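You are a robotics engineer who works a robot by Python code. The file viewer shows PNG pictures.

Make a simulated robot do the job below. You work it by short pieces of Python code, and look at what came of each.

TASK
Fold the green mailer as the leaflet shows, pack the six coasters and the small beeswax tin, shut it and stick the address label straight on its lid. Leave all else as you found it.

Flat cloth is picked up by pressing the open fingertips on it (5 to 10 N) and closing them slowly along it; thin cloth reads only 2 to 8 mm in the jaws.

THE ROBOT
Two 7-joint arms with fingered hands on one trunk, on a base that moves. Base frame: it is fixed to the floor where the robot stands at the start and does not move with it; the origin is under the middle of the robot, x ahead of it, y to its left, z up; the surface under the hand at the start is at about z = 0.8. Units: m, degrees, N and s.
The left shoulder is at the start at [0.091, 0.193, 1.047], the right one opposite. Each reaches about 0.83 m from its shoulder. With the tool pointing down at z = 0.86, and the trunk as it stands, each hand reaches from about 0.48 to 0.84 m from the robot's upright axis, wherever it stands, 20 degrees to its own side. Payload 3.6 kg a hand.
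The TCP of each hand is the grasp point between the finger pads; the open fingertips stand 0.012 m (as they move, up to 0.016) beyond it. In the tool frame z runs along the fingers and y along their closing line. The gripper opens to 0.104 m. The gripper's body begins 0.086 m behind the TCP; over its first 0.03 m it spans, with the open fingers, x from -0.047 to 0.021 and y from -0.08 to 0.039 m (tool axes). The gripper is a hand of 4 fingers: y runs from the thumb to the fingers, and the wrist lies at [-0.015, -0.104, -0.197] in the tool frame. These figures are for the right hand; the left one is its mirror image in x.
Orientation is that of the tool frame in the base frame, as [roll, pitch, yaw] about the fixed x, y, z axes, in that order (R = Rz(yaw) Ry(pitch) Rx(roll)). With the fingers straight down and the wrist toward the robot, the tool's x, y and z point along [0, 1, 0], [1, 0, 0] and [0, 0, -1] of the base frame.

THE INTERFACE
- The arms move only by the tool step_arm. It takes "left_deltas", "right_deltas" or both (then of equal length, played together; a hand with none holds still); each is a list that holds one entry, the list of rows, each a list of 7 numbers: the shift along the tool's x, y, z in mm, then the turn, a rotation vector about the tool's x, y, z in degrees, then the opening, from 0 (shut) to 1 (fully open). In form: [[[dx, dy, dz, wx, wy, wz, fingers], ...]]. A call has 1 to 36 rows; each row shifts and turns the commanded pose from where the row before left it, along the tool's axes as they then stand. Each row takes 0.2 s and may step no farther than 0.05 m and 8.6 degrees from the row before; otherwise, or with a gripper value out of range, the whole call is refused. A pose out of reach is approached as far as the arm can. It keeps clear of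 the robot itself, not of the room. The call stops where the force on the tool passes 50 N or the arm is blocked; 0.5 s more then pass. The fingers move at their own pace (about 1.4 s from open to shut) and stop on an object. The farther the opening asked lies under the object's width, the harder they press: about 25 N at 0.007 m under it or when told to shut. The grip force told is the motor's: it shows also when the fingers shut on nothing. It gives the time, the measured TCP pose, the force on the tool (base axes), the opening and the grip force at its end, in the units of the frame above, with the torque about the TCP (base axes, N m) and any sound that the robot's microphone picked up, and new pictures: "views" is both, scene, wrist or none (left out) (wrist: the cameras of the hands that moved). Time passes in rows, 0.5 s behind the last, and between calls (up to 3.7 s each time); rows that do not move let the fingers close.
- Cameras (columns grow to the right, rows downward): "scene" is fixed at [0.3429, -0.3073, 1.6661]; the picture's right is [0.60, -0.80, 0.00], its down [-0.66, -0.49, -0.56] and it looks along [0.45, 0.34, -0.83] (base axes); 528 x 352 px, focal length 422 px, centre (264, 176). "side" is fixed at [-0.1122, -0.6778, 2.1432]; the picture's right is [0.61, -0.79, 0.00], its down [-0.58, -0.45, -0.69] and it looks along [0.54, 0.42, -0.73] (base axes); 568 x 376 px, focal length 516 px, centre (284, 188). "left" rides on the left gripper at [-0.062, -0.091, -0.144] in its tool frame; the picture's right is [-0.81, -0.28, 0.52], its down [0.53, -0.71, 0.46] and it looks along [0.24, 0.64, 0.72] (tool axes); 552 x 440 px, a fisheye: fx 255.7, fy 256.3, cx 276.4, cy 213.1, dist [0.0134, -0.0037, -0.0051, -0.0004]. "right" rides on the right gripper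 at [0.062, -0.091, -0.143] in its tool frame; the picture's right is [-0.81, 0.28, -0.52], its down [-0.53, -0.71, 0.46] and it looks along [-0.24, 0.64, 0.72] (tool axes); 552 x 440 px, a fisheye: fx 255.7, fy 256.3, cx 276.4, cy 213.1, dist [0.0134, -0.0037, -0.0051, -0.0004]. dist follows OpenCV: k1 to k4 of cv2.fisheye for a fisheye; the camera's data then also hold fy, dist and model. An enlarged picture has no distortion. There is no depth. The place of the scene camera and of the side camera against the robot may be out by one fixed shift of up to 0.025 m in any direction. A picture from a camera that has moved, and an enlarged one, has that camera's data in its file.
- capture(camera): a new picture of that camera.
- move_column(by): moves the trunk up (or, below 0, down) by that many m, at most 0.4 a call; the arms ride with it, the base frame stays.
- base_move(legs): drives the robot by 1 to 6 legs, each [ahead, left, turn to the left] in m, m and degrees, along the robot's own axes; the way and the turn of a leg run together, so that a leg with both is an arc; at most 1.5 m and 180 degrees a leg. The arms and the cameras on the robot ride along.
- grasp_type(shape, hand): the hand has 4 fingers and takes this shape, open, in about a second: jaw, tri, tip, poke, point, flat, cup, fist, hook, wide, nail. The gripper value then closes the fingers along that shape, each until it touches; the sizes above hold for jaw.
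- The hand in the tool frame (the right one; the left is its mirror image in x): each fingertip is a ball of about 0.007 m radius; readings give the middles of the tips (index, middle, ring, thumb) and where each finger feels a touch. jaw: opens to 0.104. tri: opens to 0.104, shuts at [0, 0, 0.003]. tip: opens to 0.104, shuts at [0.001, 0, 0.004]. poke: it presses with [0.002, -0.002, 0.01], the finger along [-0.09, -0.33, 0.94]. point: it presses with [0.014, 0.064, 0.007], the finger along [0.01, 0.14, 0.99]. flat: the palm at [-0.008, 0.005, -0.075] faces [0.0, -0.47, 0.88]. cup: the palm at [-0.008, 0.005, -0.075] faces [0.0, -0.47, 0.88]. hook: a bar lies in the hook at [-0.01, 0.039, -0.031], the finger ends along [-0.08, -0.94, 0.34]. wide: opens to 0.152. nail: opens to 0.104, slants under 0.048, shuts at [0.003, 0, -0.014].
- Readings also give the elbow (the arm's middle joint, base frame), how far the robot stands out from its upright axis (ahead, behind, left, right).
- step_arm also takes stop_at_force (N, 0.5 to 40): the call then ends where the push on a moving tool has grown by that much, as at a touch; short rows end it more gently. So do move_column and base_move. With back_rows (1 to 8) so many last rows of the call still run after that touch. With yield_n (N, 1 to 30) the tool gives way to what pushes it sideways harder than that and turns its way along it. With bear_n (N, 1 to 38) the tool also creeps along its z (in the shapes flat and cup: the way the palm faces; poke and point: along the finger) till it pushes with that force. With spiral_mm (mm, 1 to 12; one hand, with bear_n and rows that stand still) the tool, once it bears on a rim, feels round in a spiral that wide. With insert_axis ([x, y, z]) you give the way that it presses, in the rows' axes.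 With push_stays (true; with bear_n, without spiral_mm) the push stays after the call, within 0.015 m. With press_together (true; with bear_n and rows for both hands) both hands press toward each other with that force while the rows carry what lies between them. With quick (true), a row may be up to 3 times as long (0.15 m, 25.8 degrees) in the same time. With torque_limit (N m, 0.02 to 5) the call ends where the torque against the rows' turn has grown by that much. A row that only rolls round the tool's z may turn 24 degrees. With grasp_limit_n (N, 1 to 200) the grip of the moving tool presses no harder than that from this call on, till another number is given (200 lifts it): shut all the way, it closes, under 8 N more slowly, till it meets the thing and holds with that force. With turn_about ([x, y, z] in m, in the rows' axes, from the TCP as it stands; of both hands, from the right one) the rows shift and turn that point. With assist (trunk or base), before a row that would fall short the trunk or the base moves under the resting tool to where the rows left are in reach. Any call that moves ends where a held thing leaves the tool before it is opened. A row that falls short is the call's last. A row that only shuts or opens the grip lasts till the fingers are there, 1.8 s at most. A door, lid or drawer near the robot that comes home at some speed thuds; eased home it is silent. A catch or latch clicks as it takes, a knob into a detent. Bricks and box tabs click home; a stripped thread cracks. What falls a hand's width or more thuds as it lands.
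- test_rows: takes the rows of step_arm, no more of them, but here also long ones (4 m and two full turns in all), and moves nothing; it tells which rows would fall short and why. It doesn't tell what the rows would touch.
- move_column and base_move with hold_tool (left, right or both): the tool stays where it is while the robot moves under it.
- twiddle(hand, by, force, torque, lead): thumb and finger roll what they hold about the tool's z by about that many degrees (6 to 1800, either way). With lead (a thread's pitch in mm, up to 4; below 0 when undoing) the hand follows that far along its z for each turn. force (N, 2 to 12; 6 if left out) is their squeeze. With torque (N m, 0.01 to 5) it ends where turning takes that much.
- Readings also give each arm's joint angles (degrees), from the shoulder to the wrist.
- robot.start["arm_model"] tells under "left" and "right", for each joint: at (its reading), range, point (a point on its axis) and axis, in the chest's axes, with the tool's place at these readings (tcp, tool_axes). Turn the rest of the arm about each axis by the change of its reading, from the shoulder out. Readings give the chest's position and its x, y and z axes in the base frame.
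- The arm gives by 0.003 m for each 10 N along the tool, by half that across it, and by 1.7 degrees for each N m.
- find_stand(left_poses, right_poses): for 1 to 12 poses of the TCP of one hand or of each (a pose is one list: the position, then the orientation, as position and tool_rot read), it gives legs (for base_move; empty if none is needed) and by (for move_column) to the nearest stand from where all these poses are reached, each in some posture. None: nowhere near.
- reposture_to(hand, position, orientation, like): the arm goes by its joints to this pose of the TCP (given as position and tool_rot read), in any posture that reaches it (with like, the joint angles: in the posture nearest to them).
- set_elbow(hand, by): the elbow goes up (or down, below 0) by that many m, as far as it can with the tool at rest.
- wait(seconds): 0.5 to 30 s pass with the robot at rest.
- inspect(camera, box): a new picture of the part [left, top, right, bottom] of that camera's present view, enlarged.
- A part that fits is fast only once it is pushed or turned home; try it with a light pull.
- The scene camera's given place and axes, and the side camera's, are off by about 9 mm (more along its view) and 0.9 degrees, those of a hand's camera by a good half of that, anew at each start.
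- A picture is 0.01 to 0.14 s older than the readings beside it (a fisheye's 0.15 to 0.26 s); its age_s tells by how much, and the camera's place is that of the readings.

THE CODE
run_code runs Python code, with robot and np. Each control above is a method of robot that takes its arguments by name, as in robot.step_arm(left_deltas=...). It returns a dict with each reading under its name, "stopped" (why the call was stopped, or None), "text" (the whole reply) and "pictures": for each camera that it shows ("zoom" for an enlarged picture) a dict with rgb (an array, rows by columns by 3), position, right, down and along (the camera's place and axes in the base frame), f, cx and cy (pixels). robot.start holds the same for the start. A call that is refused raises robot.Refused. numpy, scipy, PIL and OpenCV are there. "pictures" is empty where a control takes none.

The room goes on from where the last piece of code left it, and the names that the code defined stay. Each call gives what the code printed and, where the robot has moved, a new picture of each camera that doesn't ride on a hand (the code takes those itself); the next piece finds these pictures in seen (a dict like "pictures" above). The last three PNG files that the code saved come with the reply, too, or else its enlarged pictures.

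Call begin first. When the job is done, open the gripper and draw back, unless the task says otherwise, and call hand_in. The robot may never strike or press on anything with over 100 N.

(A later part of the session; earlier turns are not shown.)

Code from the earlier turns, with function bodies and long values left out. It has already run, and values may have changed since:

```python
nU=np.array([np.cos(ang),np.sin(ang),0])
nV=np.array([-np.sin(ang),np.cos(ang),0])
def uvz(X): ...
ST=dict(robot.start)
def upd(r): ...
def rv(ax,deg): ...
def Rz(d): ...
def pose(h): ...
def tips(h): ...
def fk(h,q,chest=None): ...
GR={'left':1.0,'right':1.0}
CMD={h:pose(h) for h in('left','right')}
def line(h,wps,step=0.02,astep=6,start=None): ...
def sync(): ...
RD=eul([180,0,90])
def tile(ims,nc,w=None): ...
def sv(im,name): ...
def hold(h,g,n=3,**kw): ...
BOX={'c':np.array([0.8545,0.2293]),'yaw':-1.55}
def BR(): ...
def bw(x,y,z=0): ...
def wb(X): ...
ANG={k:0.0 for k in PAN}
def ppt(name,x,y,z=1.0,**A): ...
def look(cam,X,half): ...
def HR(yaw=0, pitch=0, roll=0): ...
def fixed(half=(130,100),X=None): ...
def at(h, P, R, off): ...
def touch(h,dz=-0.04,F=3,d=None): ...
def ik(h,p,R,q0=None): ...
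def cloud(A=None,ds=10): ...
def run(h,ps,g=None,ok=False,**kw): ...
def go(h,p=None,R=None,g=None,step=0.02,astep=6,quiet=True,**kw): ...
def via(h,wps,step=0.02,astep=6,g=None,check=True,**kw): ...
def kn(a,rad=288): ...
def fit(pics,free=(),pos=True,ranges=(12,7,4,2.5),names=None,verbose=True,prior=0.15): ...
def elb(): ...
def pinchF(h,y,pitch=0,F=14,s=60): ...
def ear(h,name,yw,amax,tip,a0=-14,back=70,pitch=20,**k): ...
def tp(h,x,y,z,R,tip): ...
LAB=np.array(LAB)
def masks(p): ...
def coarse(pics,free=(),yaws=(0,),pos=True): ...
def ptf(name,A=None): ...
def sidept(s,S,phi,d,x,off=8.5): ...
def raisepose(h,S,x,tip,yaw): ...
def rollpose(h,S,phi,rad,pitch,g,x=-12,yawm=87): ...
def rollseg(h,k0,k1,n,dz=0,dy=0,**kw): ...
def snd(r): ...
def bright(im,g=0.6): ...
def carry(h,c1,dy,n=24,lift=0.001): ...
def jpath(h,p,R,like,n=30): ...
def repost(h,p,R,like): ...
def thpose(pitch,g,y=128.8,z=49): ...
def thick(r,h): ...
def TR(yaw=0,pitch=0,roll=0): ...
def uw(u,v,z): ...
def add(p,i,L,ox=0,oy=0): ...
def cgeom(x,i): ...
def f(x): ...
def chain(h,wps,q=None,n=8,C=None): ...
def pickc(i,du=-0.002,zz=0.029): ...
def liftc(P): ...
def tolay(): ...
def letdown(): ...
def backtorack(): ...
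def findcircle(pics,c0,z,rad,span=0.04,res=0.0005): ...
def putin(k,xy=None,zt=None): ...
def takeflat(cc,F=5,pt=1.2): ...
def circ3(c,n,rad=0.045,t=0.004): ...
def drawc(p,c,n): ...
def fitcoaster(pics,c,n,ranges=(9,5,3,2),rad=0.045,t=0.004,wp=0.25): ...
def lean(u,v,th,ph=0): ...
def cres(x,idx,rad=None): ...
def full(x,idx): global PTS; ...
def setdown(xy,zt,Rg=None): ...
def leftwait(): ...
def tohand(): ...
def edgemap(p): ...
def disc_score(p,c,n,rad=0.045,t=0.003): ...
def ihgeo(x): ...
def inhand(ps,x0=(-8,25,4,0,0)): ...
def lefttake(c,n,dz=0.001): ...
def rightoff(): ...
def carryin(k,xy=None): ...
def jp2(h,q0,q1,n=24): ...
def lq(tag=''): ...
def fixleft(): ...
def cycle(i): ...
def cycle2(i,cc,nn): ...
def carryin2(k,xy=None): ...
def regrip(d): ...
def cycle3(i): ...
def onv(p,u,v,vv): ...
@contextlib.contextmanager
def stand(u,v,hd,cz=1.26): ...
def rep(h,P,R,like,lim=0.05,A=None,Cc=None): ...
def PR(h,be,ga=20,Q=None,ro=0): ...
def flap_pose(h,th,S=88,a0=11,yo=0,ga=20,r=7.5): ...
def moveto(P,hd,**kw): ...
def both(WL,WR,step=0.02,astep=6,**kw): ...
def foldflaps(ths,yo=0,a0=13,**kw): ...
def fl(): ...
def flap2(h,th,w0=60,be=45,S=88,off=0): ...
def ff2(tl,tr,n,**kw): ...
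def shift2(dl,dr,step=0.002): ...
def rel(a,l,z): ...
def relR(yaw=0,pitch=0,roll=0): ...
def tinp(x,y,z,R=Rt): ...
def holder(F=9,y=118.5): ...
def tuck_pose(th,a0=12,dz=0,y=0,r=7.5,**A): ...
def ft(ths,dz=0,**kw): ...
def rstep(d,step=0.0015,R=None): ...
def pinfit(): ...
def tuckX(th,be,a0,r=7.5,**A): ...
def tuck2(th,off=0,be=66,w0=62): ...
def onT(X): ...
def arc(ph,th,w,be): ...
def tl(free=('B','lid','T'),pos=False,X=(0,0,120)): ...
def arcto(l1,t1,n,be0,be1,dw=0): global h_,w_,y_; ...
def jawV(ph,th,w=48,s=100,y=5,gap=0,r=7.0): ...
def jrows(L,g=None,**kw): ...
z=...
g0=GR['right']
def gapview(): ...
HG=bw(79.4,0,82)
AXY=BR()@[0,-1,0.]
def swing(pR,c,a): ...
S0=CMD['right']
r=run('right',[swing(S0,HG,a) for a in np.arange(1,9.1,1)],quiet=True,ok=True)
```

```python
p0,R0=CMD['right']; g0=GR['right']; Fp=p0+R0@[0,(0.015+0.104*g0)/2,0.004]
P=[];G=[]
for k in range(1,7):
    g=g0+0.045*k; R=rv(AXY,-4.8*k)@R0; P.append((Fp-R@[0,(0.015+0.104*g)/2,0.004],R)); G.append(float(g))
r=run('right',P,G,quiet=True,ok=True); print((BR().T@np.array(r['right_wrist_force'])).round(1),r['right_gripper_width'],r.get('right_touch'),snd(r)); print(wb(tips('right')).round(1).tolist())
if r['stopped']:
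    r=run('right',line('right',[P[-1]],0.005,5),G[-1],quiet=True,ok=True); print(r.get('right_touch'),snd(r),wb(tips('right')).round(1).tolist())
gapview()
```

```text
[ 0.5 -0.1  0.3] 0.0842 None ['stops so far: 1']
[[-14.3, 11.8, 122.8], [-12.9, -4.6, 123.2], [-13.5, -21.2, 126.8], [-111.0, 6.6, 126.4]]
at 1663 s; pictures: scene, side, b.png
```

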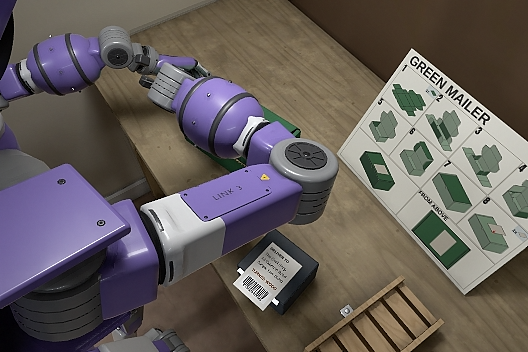

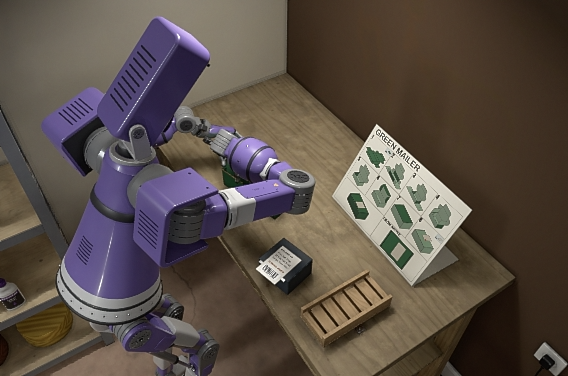

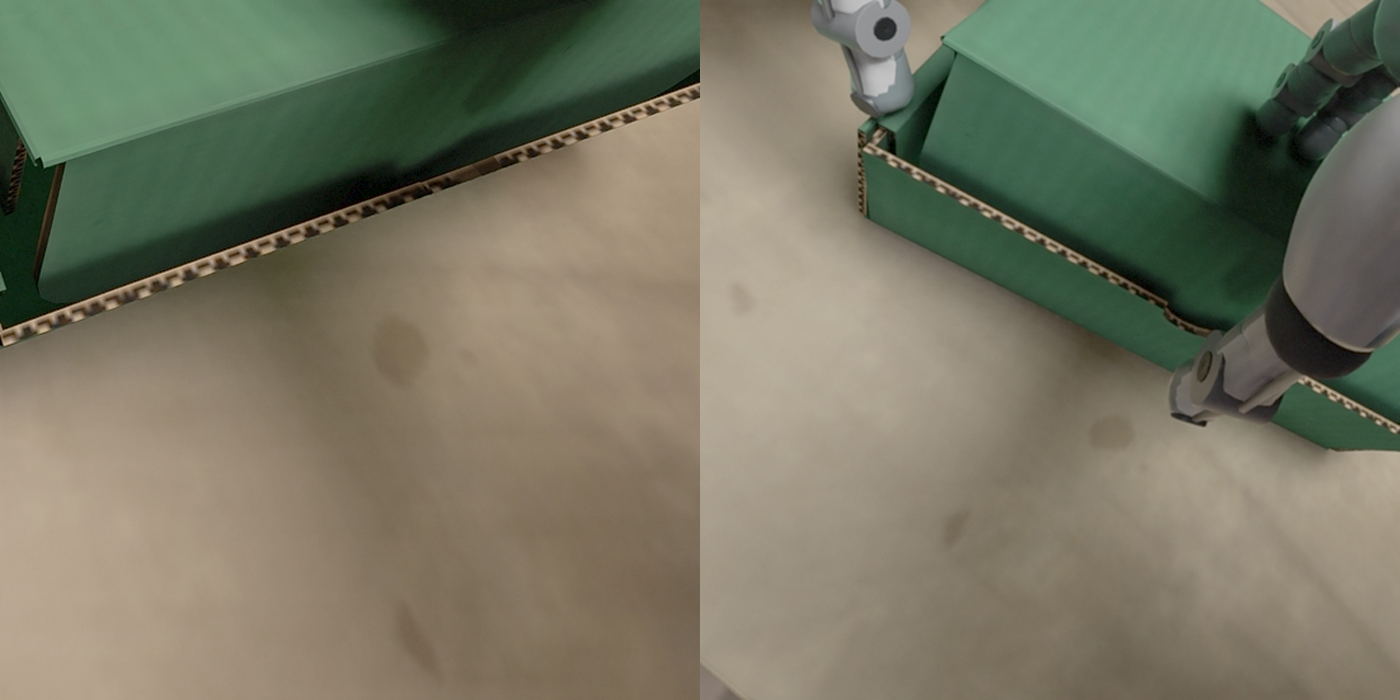

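```python
sync(); go('left',CMD['left'][0]+BR()@[0,0.012,0.02],step=0.006)
Rp=HR(0,-6); FO=np.array([-0.002,0.0495,0.0035])
def fing(x,z,y=0): return (at('right',bw(x,y,z),Rp,FO),Rp)
via('right',[fing(-16,135),fing(-32,138)],0.006,3)
pts=[(79.4-124*np.cos(a),82+124*np.sin(a)) for a in np.radians(np.linspace(25,8,9))]
r=run('right',[fing(*p) for p in pts],quiet=True,stop_at_force=8); print(r['stopped'],(BR().T@np.array(r['right_wrist_force'])).round(1),r.get('right_touch'),snd(r)[:-1],wb(tips('right')).round(1).tolist())
for z in (95,92,90):
    r=run('right',line('right',[fing(-44,z)],0.0015),quiet=True,stop_at_force=6); r2=hold('right',None,3,ok=True)
    print(z,r['stopped'],(BR().T@np.array(r2['right_mean force'])).round(1),r2.get('right_touch'),snd(r)[:-1],wb(tips('right'))[:2].round(1).tolist())
    if r['stopped']: break
gapview()
```

```text
None [0.3 1.1 1.7] [None, [-0.0075, 0.0487, 0.012], None, None] [] [[-45.3, 6.4, 99.2], [-43.9, -9.3, 98.9], [-44.1, -26.6, 103.3], [-141.4, 1.0, 110.5]]
95 None [-0.4 -0.5  1.1] [None, [-0.0072, 0.0479, 0.0133], None, None] [] [[-46.6, 6.7, 95.8], [-46.7, -9.7, 95.5]]
92 None [-0.1 -0.4  1.1] [None, [-0.0079, 0.0494, 0.0125], None, None] [] [[-45.9, 7.0, 93.3], [-46.5, -9.9, 94.1]]
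90 None [ 0.1 -0.3  0.4] [None, [-0.0081, 0.0482, 0.012], None, None] [] [[-45.3, 8.0, 89.8], [-46.4, -9.3, 90.3]]
at 1675 s; pictures: scene, side, b.png
```

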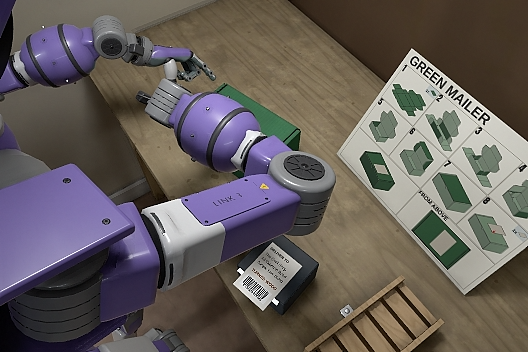

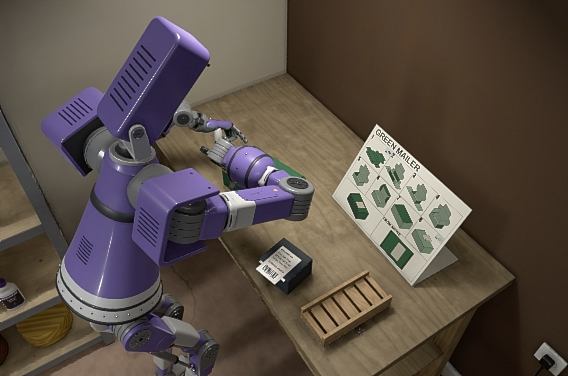

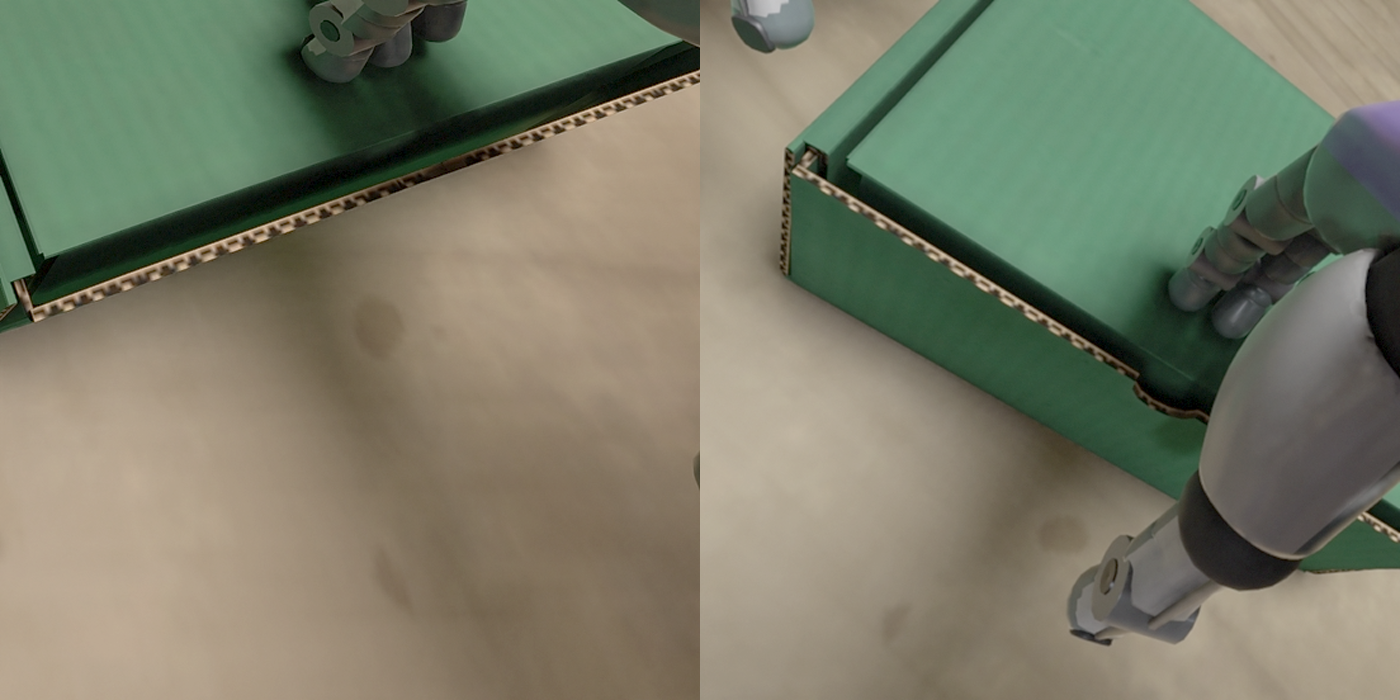

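```python
r=run('right',line('right',[fing(-44,79)],0.001),quiet=True,stop_at_force=4); print(r['stopped'],(BR().T@np.array(r['right_wrist_force'])).round(1),r.get('right_touch'),snd(r)[:-1],wb(tips('right'))[:2].round(1).tolist())
r=hold('right',None,5,ok=True); print(r['right_mean force'])
r=go('right',*fing(-44,110),step=0.003); print(snd(r))
via('right',[(bw(-60,-120,200),HR(25,0)),(bw(-20,-280,220),HR(30,0))],0.025)
r=upd(robot.wait(seconds=3)); ANG.update(lid=92,T=86)
ps=fixed((100,75),bw(0,0,60))+[look('right',bw(0,0,60),100),look('left',bw(0,0,60),150)]
fit(ps,('B','lid','F'),pos=True); sv(tile([bright(p['rgb']) for p in ps],2,700),'a.png')
```

```text
right p [0.745, 0.1325, 0.8986] e [-174.0, 0.0, 86.3] F [-0.2, 0.1, 0.6] w 0.0841 gf 0.2 q [87.4, 17.4, -96.2, 109.8, 35.3, -86.9, 93.4]
  >> ['right_touch: [-, [-0.0069, 0.0486, 0.0122], -, -]', "right joints allow a turn about the tool's z of: [100.0, -230.0]", 'stops so far: 1', "stopped in row 7 (right hand): the force on the tool changed by as much as was asked; the commanded pose now lies on the row's line, as far along as the tool got"]
stopped in row 7 (right hand): the force on the tool changed by as much as was asked; the commanded pose now lies on the row's line, as far along as the tool got [-0.2  0.1  0.6] [None, [-0.0069, 0.0486, 0.0122], None, None] ['stops so far: 1'] [[-46.1, 6.8, 88.4], [-46.1, -10.3, 88.4]]
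[0.03, 0.01, 0.07]
['stops so far: 1']
fit [0.8406 0.1244] -3.59 {'B': 88.4, 'lid': 93.5, 'F': 88.8} n 1598 inl 969
at 1689 s; pictures: scene, side, a.png
```

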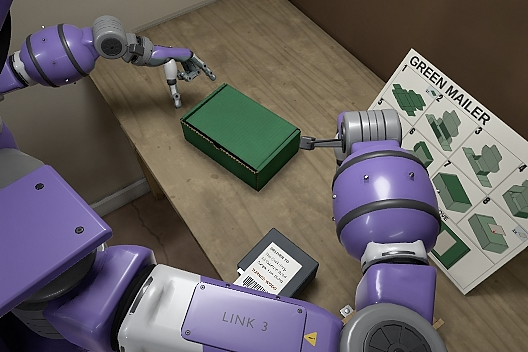

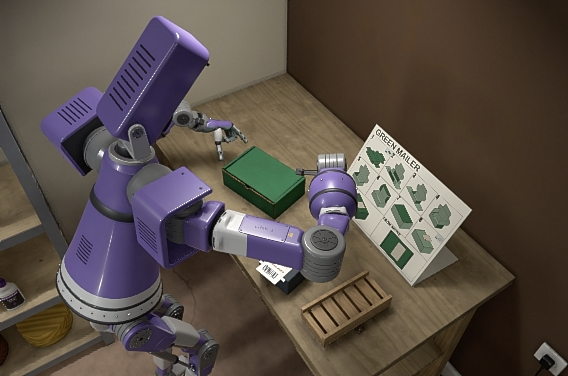

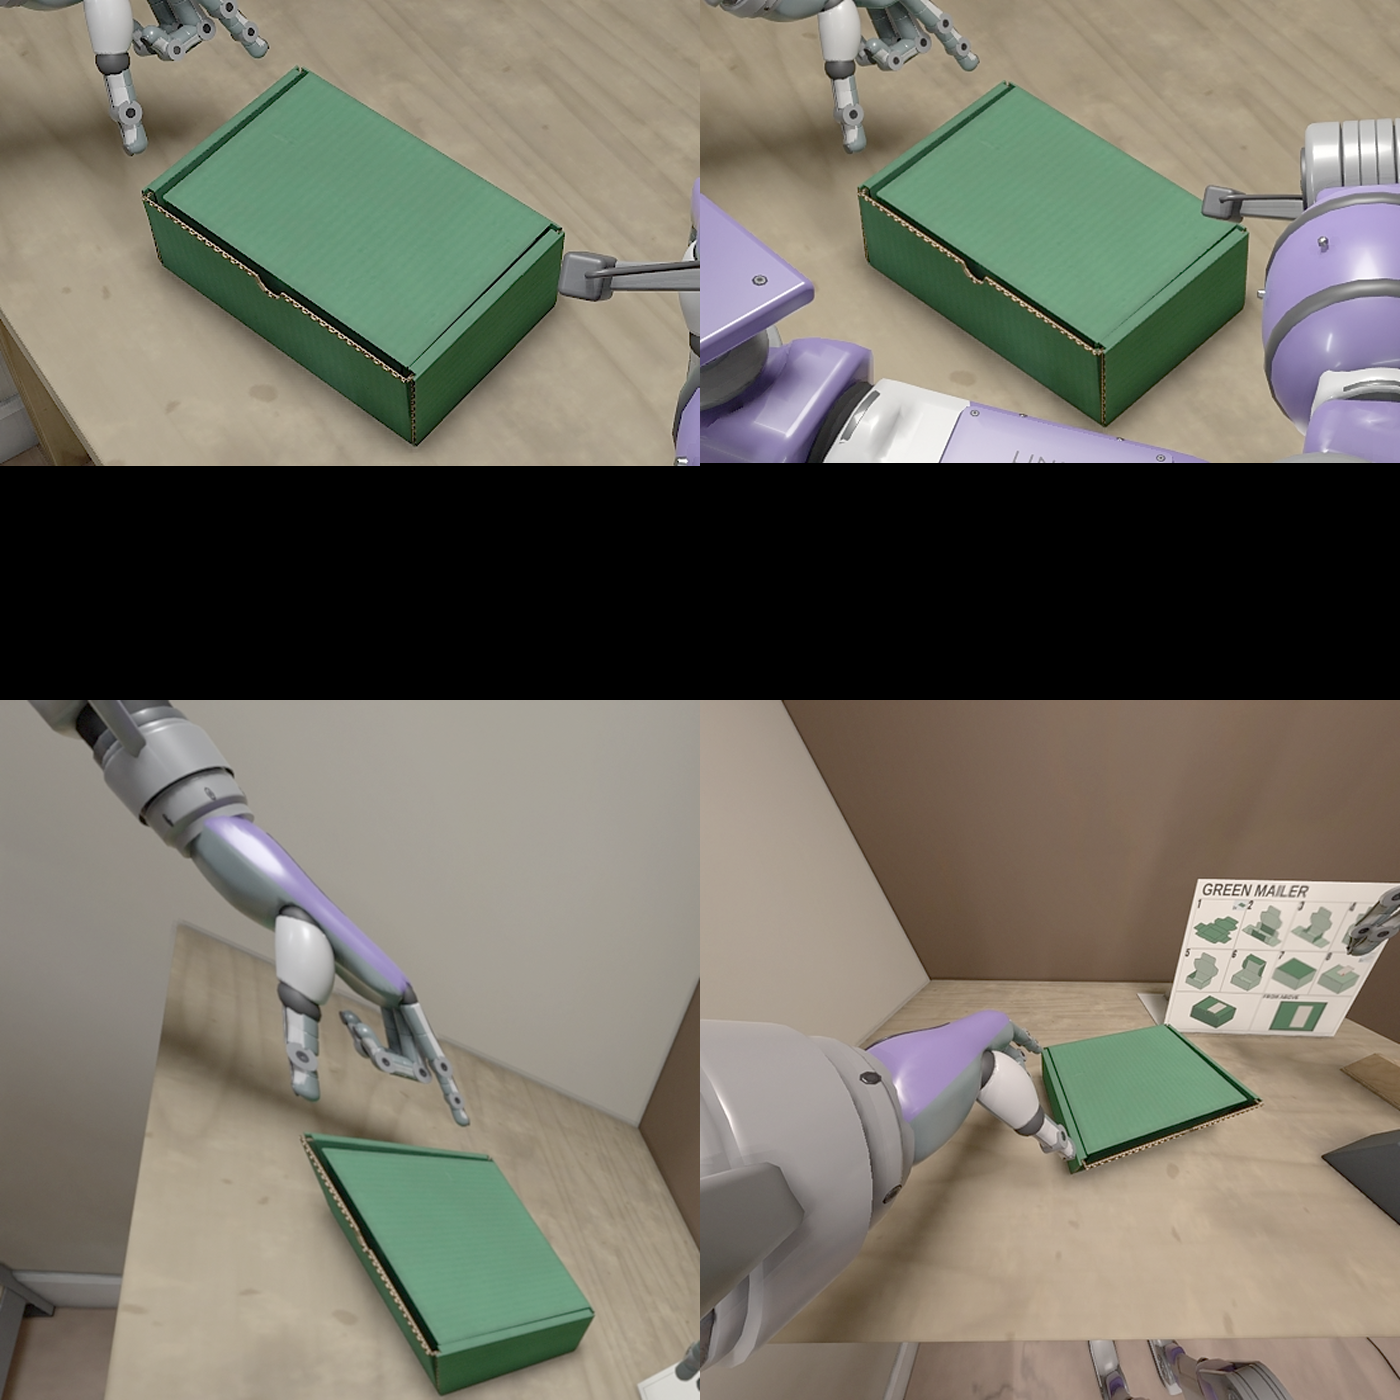

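```python
ANG['F']=85.4
def frontz():
    z=[look('scene',bw(-78,-112,80),16),look('scene',bw(-78,112,80),16),look('scene',bw(78,-112,80),16),look('left',bw(-78,100,80),45)]
    return [bright(p['rgb']) for p in z]
I0=frontz()
def sq(zf,xf=-15,pt=17,g=0.68,y=30):
    R=HR(0,pt); return at('right',bw(xf,y,zf),R,[0.0,(0.015+0.104*g)/2,0.004]),R
wps=[(bw(-60,-120,200),HR(15,5)),sq(140),sq(100)]
via('right',wps,0.02,6,g=0.68); print(wb(tips('right')).round(1).tolist(),ST['right_joint angles'])
r=touch('right',-0.016,4); print(wb(tips('right')).round(1).tolist(),r.get('right_touch'))
go('right',CMD['right'][0]-[0,0,0.001],step=0.001)
r=hold('right',0.52,6,grasp_limit_n=5,ok=True); print((BR().T@np.array(r['right_wrist_force'])).round(1),r['right_gripper_width'],r['right_finger_force'],r.get('right_touch'),snd(r)); print(wb(tips('right')).round(1).tolist())
I1=[bright(look('left',bw(-78,100,80),45)['rgb']),bright(look('right',bw(-78,70,80),80)['rgb'])]
sv(tile(I0+I1,3,520),'a.png')
```

```text
[[-14.7, 35.2, 97.6], [-13.0, 18.9, 96.6], [-14.6, 2.8, 101.6], [-96.1, 29.1, 73.9]] [80.5, 12.1, -101.6, 106.0, 4.5, -89.9, 99.3]
[[-16.4, 36.2, 87.6], [-14.7, 19.9, 86.7], [-16.3, 3.7, 91.7], [-97.7, 30.0, 63.5]] [None, [-0.0087, 0.043, 0.0114], None, None]
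[-1.1 -0.1  4.6] 0.056 5.1 [[0.0097, 0.0381, 0.0122], [-0.0105, 0.0389, 0.012], None, [-0.0002, -0.0272, 0.0054]] ['stops so far: 1']
[[-21.6, 37.3, 87.7], [-18.5, 19.7, 87.4], [-26.3, 4.2, 89.4], [-87.9, 30.2, 66.6]]
at 1702 s; pictures: scene, side, a.png
```

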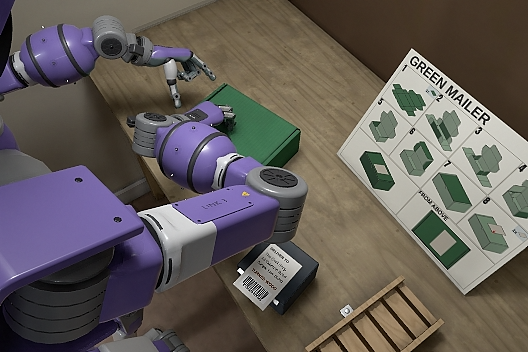

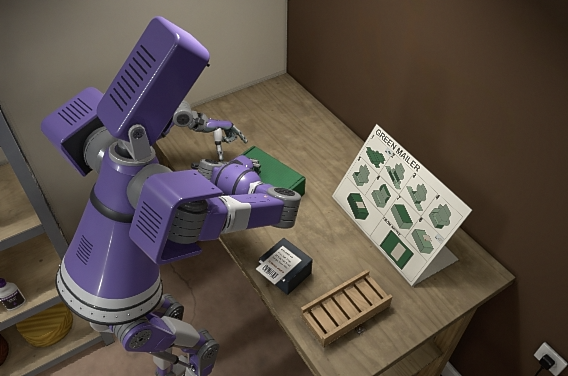

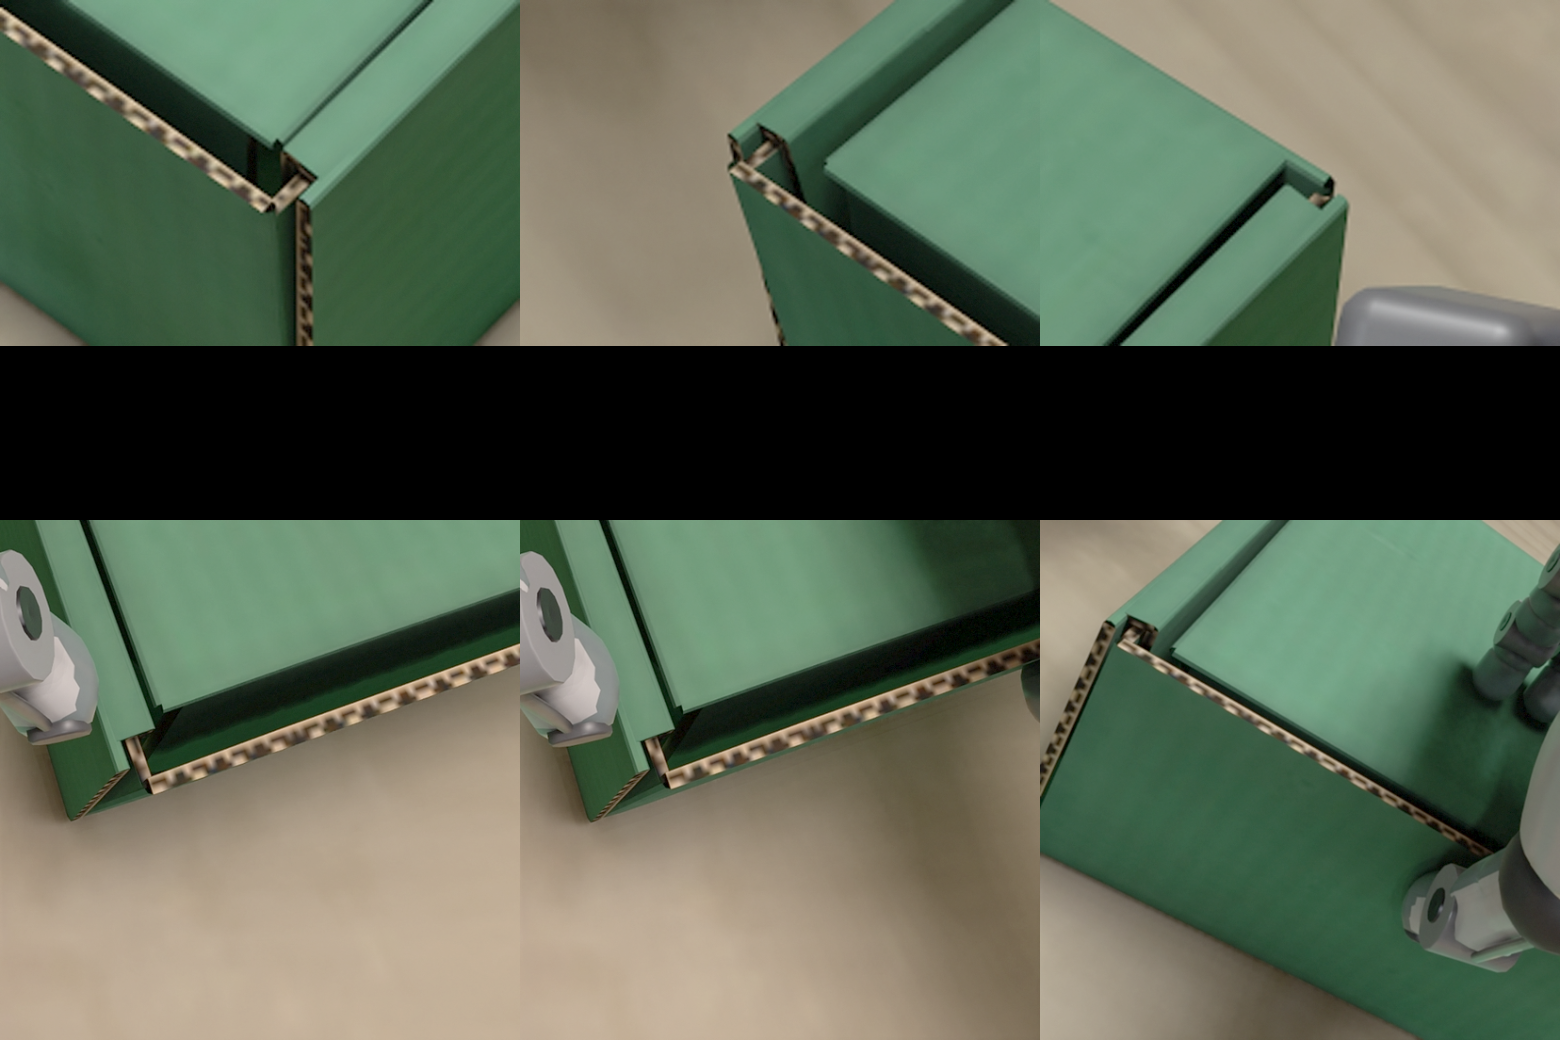

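```python
r=hold('right',0.40,6,grasp_limit_n=6,ok=True); print((BR().T@np.array(r['right_wrist_force'])).round(1),r['right_gripper_width'],r['right_finger_force'],r.get('right_touch'),snd(r)); print(wb(tips('right')).round(1).tolist())
I1=[bright(look('left',bw(-78,100,80),45)['rgb'])]
r=hold('right',None,10,ok=True); print(snd(r))
p,R=CMD['right']; r=run('right',[(p+[0,0,0.002],R),(p+[0,0,0.004],R),(p+[0,0,0.006],R),(p+[0,0,0.008],R)],[0.5,0.6,0.7,0.7],ok=True,quiet=True); print(snd(r))
via('right',[sq(140),(bw(-60,-120,200),HR(25,0)),(bw(-20,-280,220),HR(30,0))],0.02)
I2=frontz(); sv(tile([I0[3],I1[0],I2[3],I2[0],I2[1],I2[2]],3,520),'a.png')
```

```text
[-1.6 -0.9  7.1] 0.0481 6.0 [[0.01, 0.0331, 0.0129], [-0.0101, 0.0322, 0.0125], None, [-0.0002, -0.0228, 0.0056]] ['stops so far: 1']
[[-25.2, 36.6, 87.5], [-23.4, 20.3, 87.9], [-30.6, 4.7, 89.8], [-83.8, 30.8, 69.9]]
['stops so far: 1']
['stops so far: 1']
at 1714 s; pictures: scene, side, a.png
```

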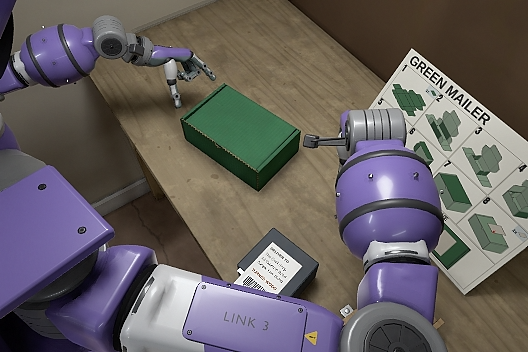

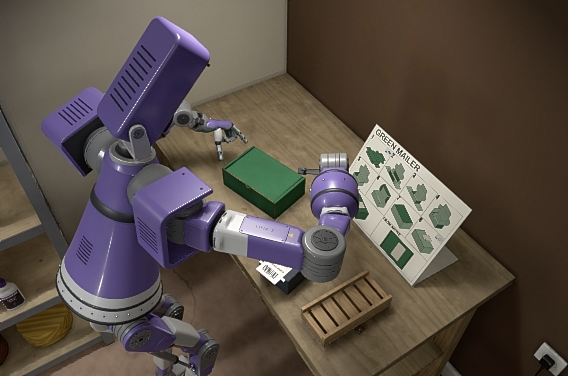

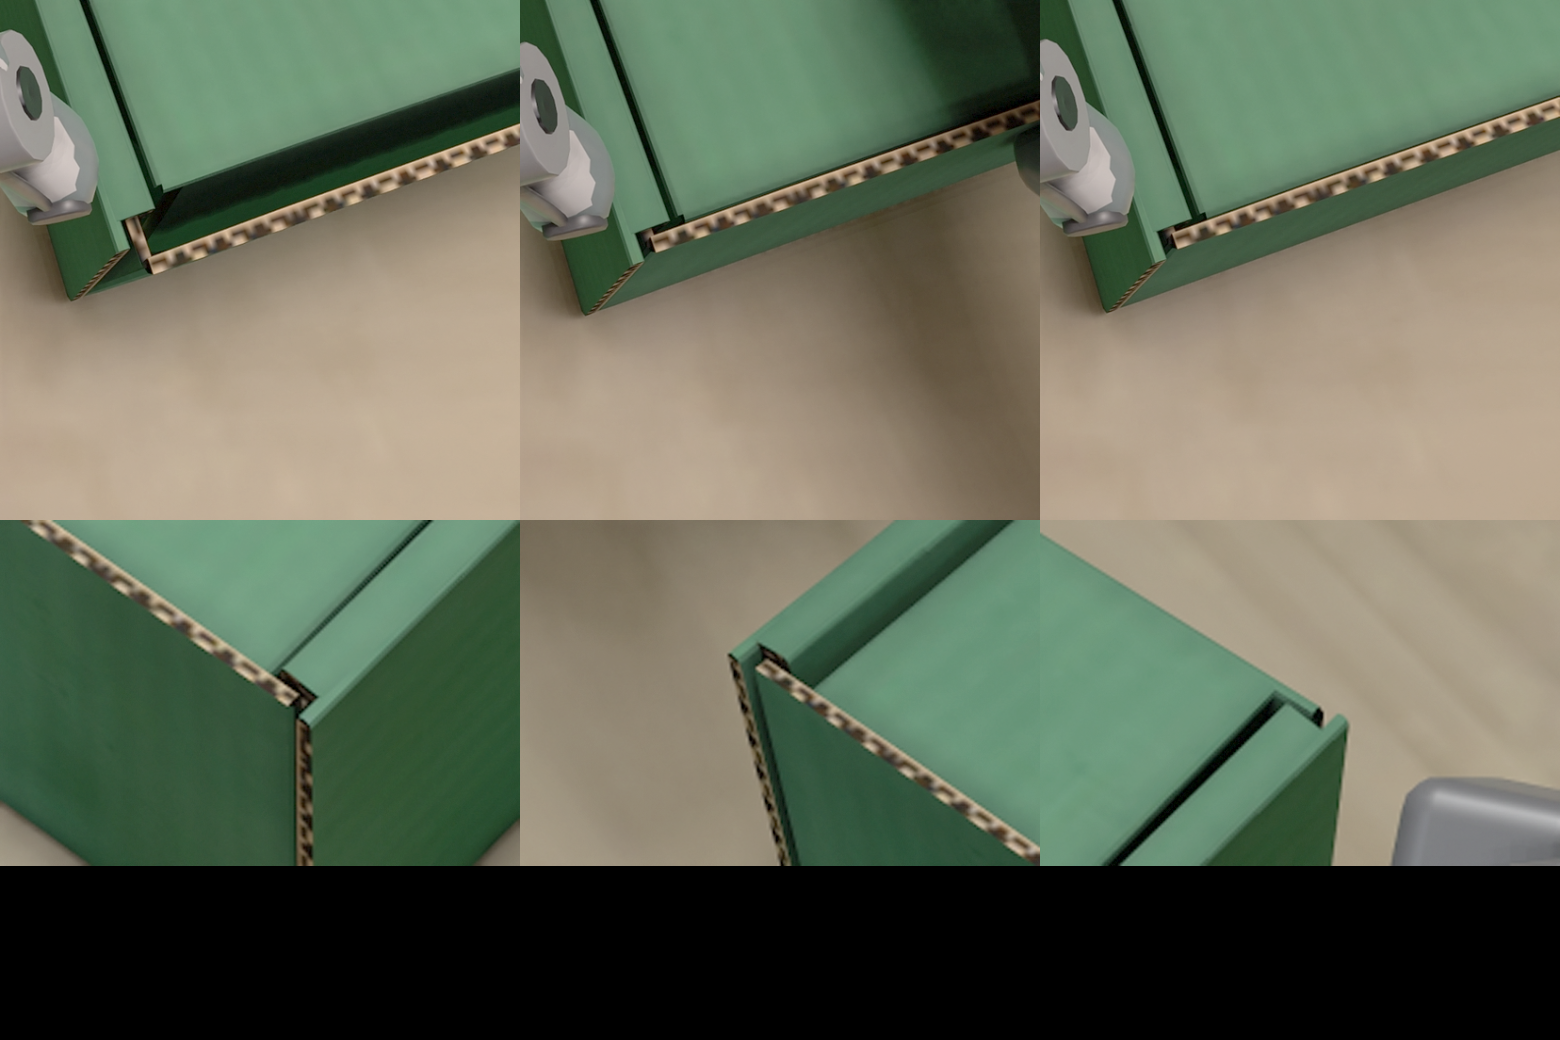

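```python
hold('right',0.7,1,grasp_limit_n=200)
via('left',[(bw(-20,200,190),HR(-10,5,-25))],0.02)
pl=look('right',np.array([0.93,-0.36,0.87]),75)
via('right',[(uw(0.66,-0.06,1.02),TR(25,5))],0.025); print(ST['right_joint angles'])
LC=np.mean(LAB,axis=0) if not isinstance(LAB,dict) else np.mean(list(LAB.values()),axis=0); print(LAB,LC)
LC3=np.array([LC[0],LC[1],0.877])
z=[look('scene',LC3,55),look('side',LC3,42),look('right',LC3,90),look('left',LC3,45)]
sv(tile([bright(p['rgb']) for p in z],2,700),'a.png')
z2=[look('scene',np.array([0.89,-0.385,0.85]),50),look('scene',np.array([0.95,-0.45,0.945]),40)]
sv(tile([p['rgb'] for p in z2],2,760),'b.png')
```

```text
[98.8, 115.6, -93.3, 136.9, 74.0, -37.2, 14.4]
[[ 0.6416 -0.1124  0.8796]
 [ 0.636  -0.1868  0.8763]
 [ 0.5237 -0.176   0.8746]
 [ 0.5281 -0.102   0.8786]] [ 0.5823 -0.1443  0.8773]
at 1722 s; pictures: scene, side, a.png, b.png
```

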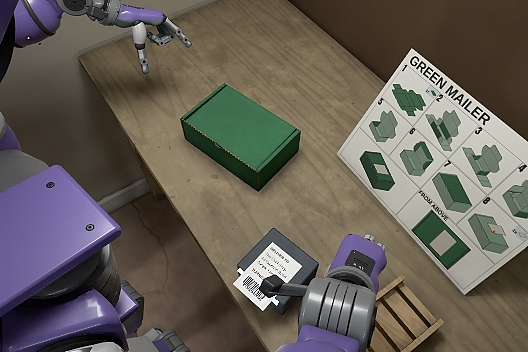

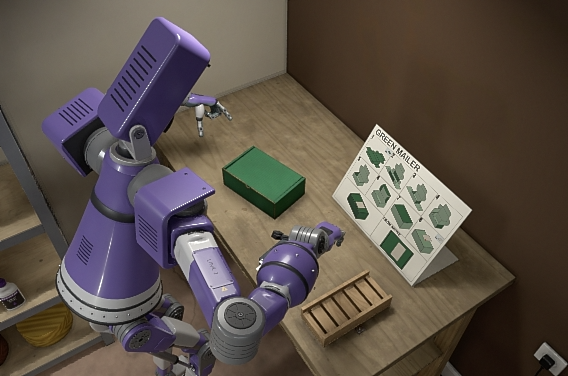

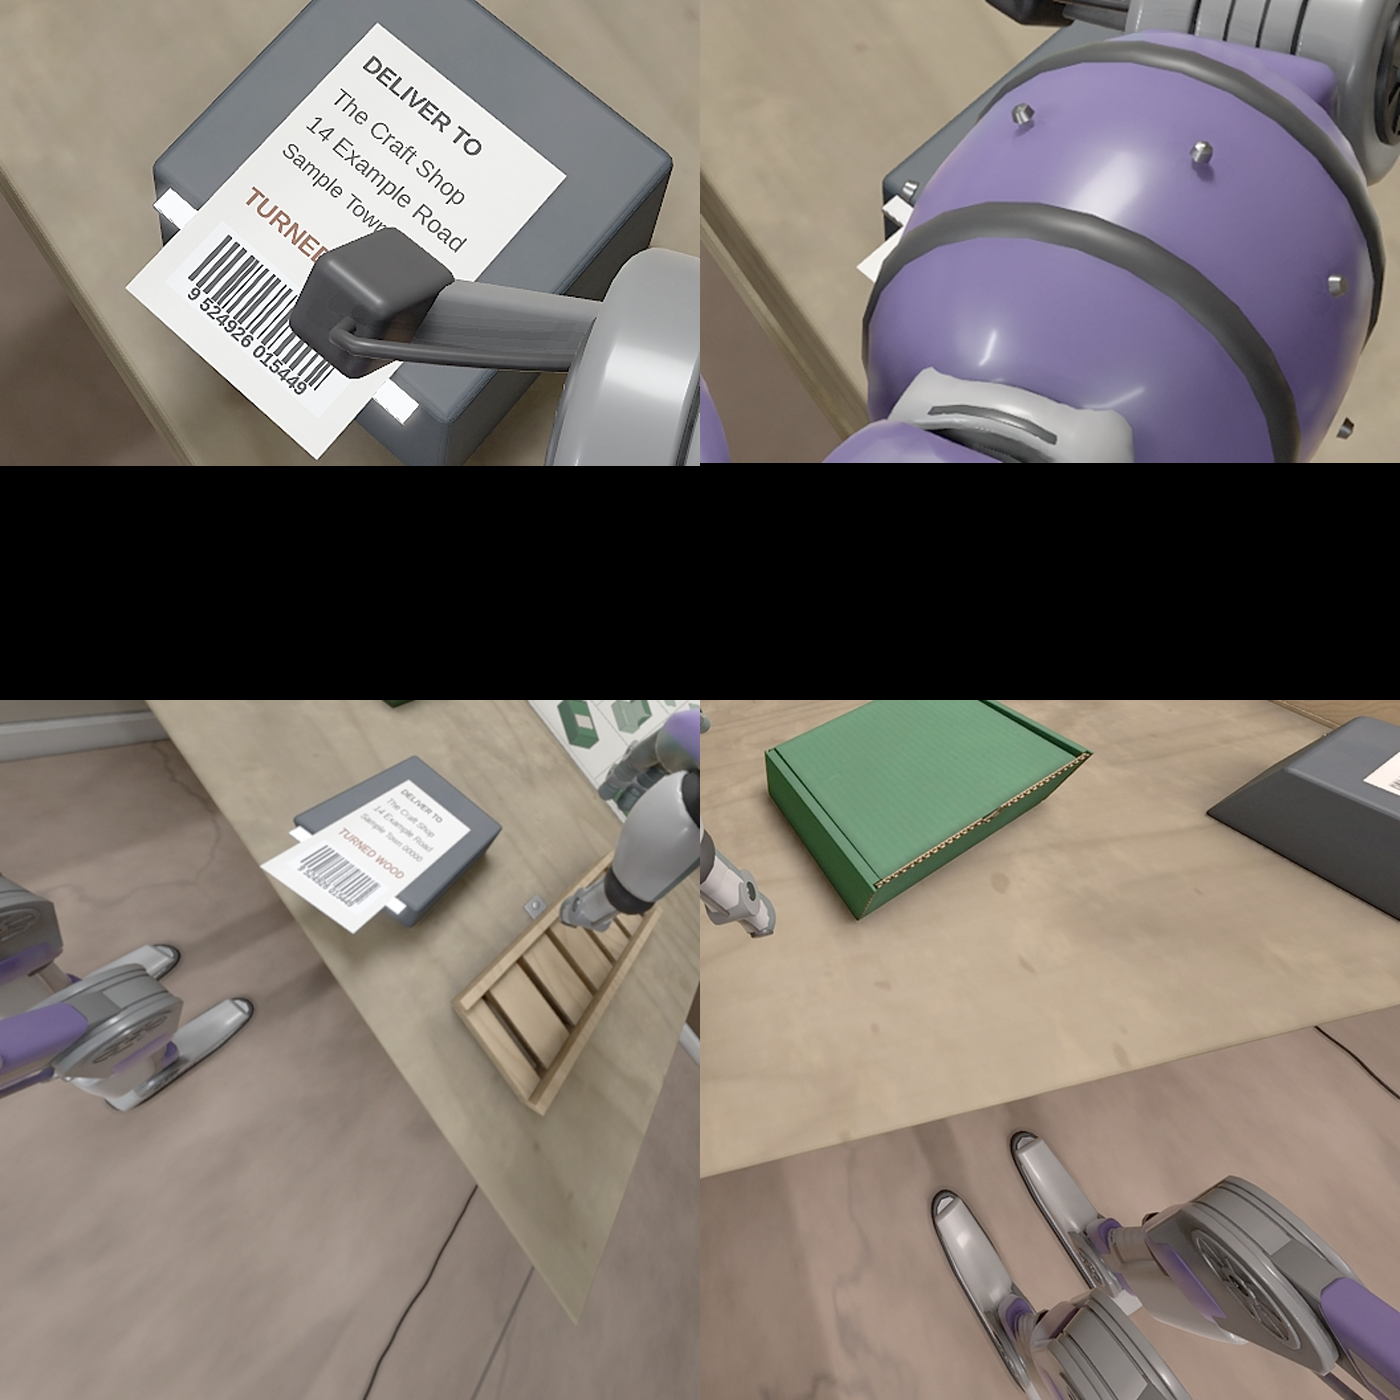

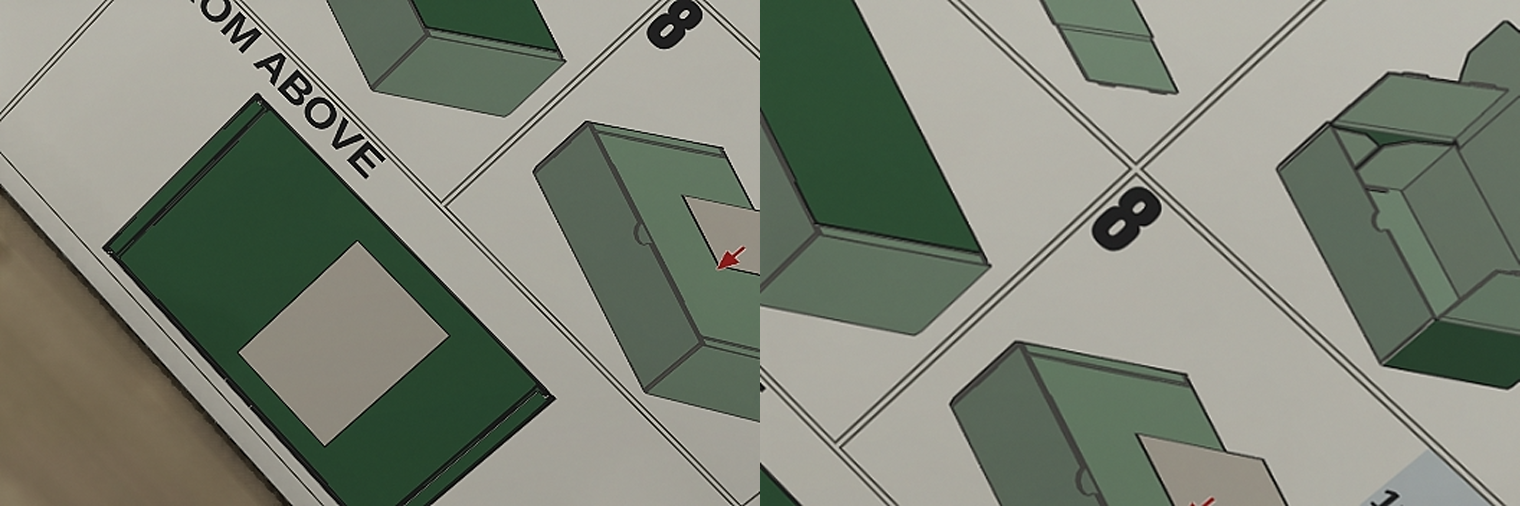

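```python
lq(); elb(); print(ST['robot x, y, heading'],ST['chest position'])
ANG.update(F=90,B=90,lid=92,T=89,Wl=98,Wr=95); ps=fixed((100,75),bw(0,0,60))+[look('left',bw(0,0,60),120)]; fit(ps,('B','lid','F'),pos=True); C=cloud()
LYAW=-5.3; LE=(LAB[2]+LAB[3])/2
def WR(yaw,pitch,roll=0): return Rz(yaw)@rv([0,1,0],-pitch)@rv([1,0,0],roll)@RD
Pp=LE+Rz(LYAW)@[0.012,0,0]; print(uvz(Pp))
for bx,by,hd,cz in [(0.0,0.02,-5,1.26),(0.0,0.02,-5,1.12),(-0.05,0.02,-5,1.08),(0.05,0.06,-10,1.12)]:
    u,v,_=uvz(np.array([bx,by,0]))
    with stand(u,v,hd+18.8,cz):
        print(bx,by,hd,cz)
        for like in ([30,20,0,80,0,40,0],[30,20,0,80,90,-60,90],[30,30,-30,80,-90,-60,170]):
            rep('right',Pp,WR(LYAW,85),like,lim=0.03)
for bx,by,hd,cz in [(0.22,0.14,-5,1.26),(0.22,0.14,-5,1.12)]:
    u,v,_=uvz(np.array([bx,by,0]))
    with stand(u,v,hd+18.8,cz):
        print(bx,by,hd,cz)
        for like in ([30,20,0,80,0,40,0],[30,20,0,80,90,-60,90],[30,30,-30,80,-90,-60,170]):
            rep('right',bw(-44,-20,112),HR(0,70),like,lim=0.03)
```

```text
Lq  [31.3, 61.7, -12.8, 112.8, 71.3, -53.4, 25.6] [0.27 0.71 1.11]
  elbows L uvz [0.275 0.712 1.109] R [0.2114, -0.341, 1.2718]
[0.3278, 0.137, -6.9] [0.3554, 0.1318, 1.2599]
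fit [0.8398 0.1248] -3.75 {'B': 90.4, 'lid': 92.6, 'F': 88.7} n 1142 inl 713
[0.5543 0.0407 0.8766]
0.0 0.02 -5 1.26
    [25. -5. -5. 57.  2. 60. -8.] 0.0 elb [ 0.13 -0.11  0.95] sw 0.556 {}
    [ 26.   1. -17.  57.  18.  61. -16.] 0.1 elb [ 0.14 -0.14  0.95] sw 0.556 {}
    [  36.   15.  -52.   57. -122.  -72.  148.] 0.0 elb [ 0.2  -0.19  0.96] sw 0.556 {}
0.0 0.02 -5 1.12
    [ 21.  -7.  -6. 102.   0.  29. -10.] 0.0 elb [ 0.08 -0.12  0.8 ] sw 0.422 {}
    [ 20. -19.  -0. 102. 164. -30. 172.] 26.1 elb [ 0.07 -0.06  0.81] sw 0.424 {}
    [  34.   25.  -39.  102. -113.  -51.  122.] 0.0 elb [ 0.18 -0.25  0.82] sw 0.422 {}
-0.05 0.02 -5 1.08
    [ 32.  -9.  -5. 103.  -1.  21.  -9.] 0.0 elb [ 0.08 -0.11  0.76] sw 0.421 {}
    [ 31. -20.  -1. 102. 164. -22. 172.] 23.3 elb [ 0.07 -0.06  0.77] sw 0.423 {}
    [  44.   22.  -37.  103. -106.  -44.  116.] 0.0 elb [ 0.17 -0.25  0.78] sw 0.421 {}
0.05 0.06 -10 1.12
    [ 15.  -1.  -8. 108.   2.  29.  -6.] 0.0 elb [ 0.08 -0.1   0.8 ] sw 0.399 {}
    [ 13. -17.  -4. 108. 164. -30. 172.] 38.6 elb [ 0.06 -0.02  0.82] sw 0.4 {}
    [  29.   30.  -40.  108. -115.  -50.  126.] 0.0 elb [ 0.17 -0.24  0.83] sw 0.399 {}
0.22 0.14 -5 1.26
    [ 22. -23.  -5.  72.  -3.  31. -21.] 0.0 elb [0.26 0.16 0.97] sw 0.52 {'wrist-table': 29}
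    [ 22. -18. -12.  72.  12.  31. -30.] 0.1 elb [0.27 0.14 0.96] sw 0.52 {'wrist-table': 29}
    [  35.    4.  -49.   72. -106.  -51.  119.] 0.0 elb [0.36 0.05 0.96] sw 0.52 {'wrist-table': 29}
0.22 0.14 -5 1.12
    [ 25. -23. -18. 106.  59.   8. -87.] 0.6 elb [0.25 0.16 0.82] sw 0.407 {'wrist-table': 29}
    [ 52.  14. -57. 107. -74. -58.  82.] 0.1 elb [0.42 0.01 0.83] sw 0.406 {'wrist-table': 29, 'forearm-table': -21, 'forearm-block': 4}
    [ 49.  12. -53. 106. -75. -54.  81.] 0.1 elb [0.41 0.02 0.82] sw 0.406 {'wrist-table': 29, 'forearm-table': -25, 'forearm-block': 14}
at 1724 s; pictures: 2309_zoom.png, 2311_zoom.png, 2313_zoom.png
```

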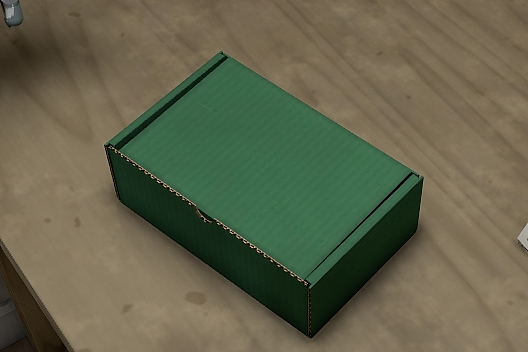

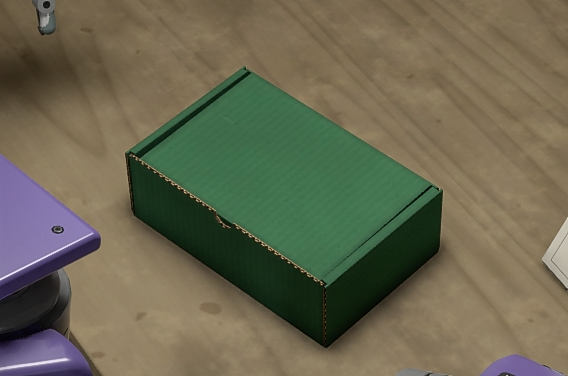

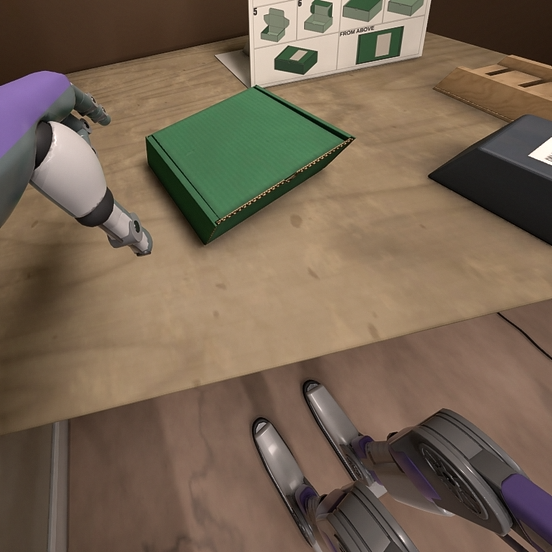

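```python
r=upd(robot.set_elbow(hand='left',by=-0.08)); lq(); sync()
x,y,h0=ST['robot x, y, heading']; tgt=np.array([0.03,0.015,0]); d=uvz(tgt-[x,y,0]); print(d)
l1=Rz(-h0)@(nV*d[1]); l2=Rz(-h0)@(nU*d[0])
r=upd(robot.base_move(legs=[[float(l1[0]),float(l1[1]),0.0],[float(l2[0]),float(l2[1]),0.0]])); sync(); print(r['stopped'],r['robot x, y, heading'],snd(r)); elb()
RL0=WR(LYAW,85); PRE=LE+Rz(LYAW)@[-0.05,0,0.06]
q1,e=ik('right',PRE,RL0,[22,10,-15,80,10,45,-15]); jp2('right',np.array(ST['right_joint angles'],float),q1)
def jtrace(h,q0,q1):
    for t in np.linspace(0,1,9):
        a,B_,pts=fk(h,q0+(q1-q0)*t); print('  ',uvz(a).round(2),'elb',uvz(pts[3]).round(2),'wr',uvz(pts[5]).round(2))
jtrace('right',np.array(ST['right_joint angles'],float),q1); print(uvz(pose('left')[0]))
z=[look('scene',LC3,50),look('side',LC3,40)]; sv(tile([bright(p['rgb']) for p in z],2,760),'a.png')
```

```text
Lq  [28.7, 41.7, 3.9, 112.5, 62.6, -72.8, 16.1] [0.29 0.65 1.03]
[-0.2426 -0.2115  0.    ]
None [0.0303, 0.0091, -6.6] ['stops so far: 1']
  elbows L uvz [0.05  0.438 1.032] R [-0.0812, -0.4657, 1.2718]
[ 99. 115. -94. 137.  74. -37.  14.] [  4.   1. -15.  91.  13.  48. -19.] 
    [ 0.419 -0.271  0.937] [0.544 0.094 1.048] tilt 87 {} elbow [ 0.06 -0.17  0.95]
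   [ 0.42 -0.27  1.02] elb [ 0.07 -0.47  1.27] wr [ 0.32 -0.34  1.21]
   [ 0.49 -0.21  1.02] elb [ 0.15 -0.47  1.27] wr [ 0.37 -0.3   1.19]
   [ 0.53 -0.12  1.02] elb [ 0.22 -0.45  1.24] wr [ 0.41 -0.25  1.16]
   [ 0.54 -0.03  1.03] elb [ 0.26 -0.42  1.18] wr [ 0.43 -0.2   1.12]
   [0.54 0.05 1.04] elb [ 0.27 -0.38  1.11] wr [ 0.44 -0.15  1.07]
   [0.54 0.09 1.05] elb [ 0.25 -0.33  1.04] wr [ 0.43 -0.1   1.02]
   [0.54 0.09 1.04] elb [ 0.2  -0.28  0.98] wr [ 0.41 -0.07  0.97]
   [0.53 0.07 1.  ] elb [ 0.13 -0.22  0.95] wr [ 0.36 -0.05  0.91]
   [0.49 0.03 0.94] elb [ 0.06 -0.17  0.95] wr [ 0.3  -0.04  0.85]
[0.4397 0.3657 0.9897]
at 1733 s; pictures: scene, side, a.png
```

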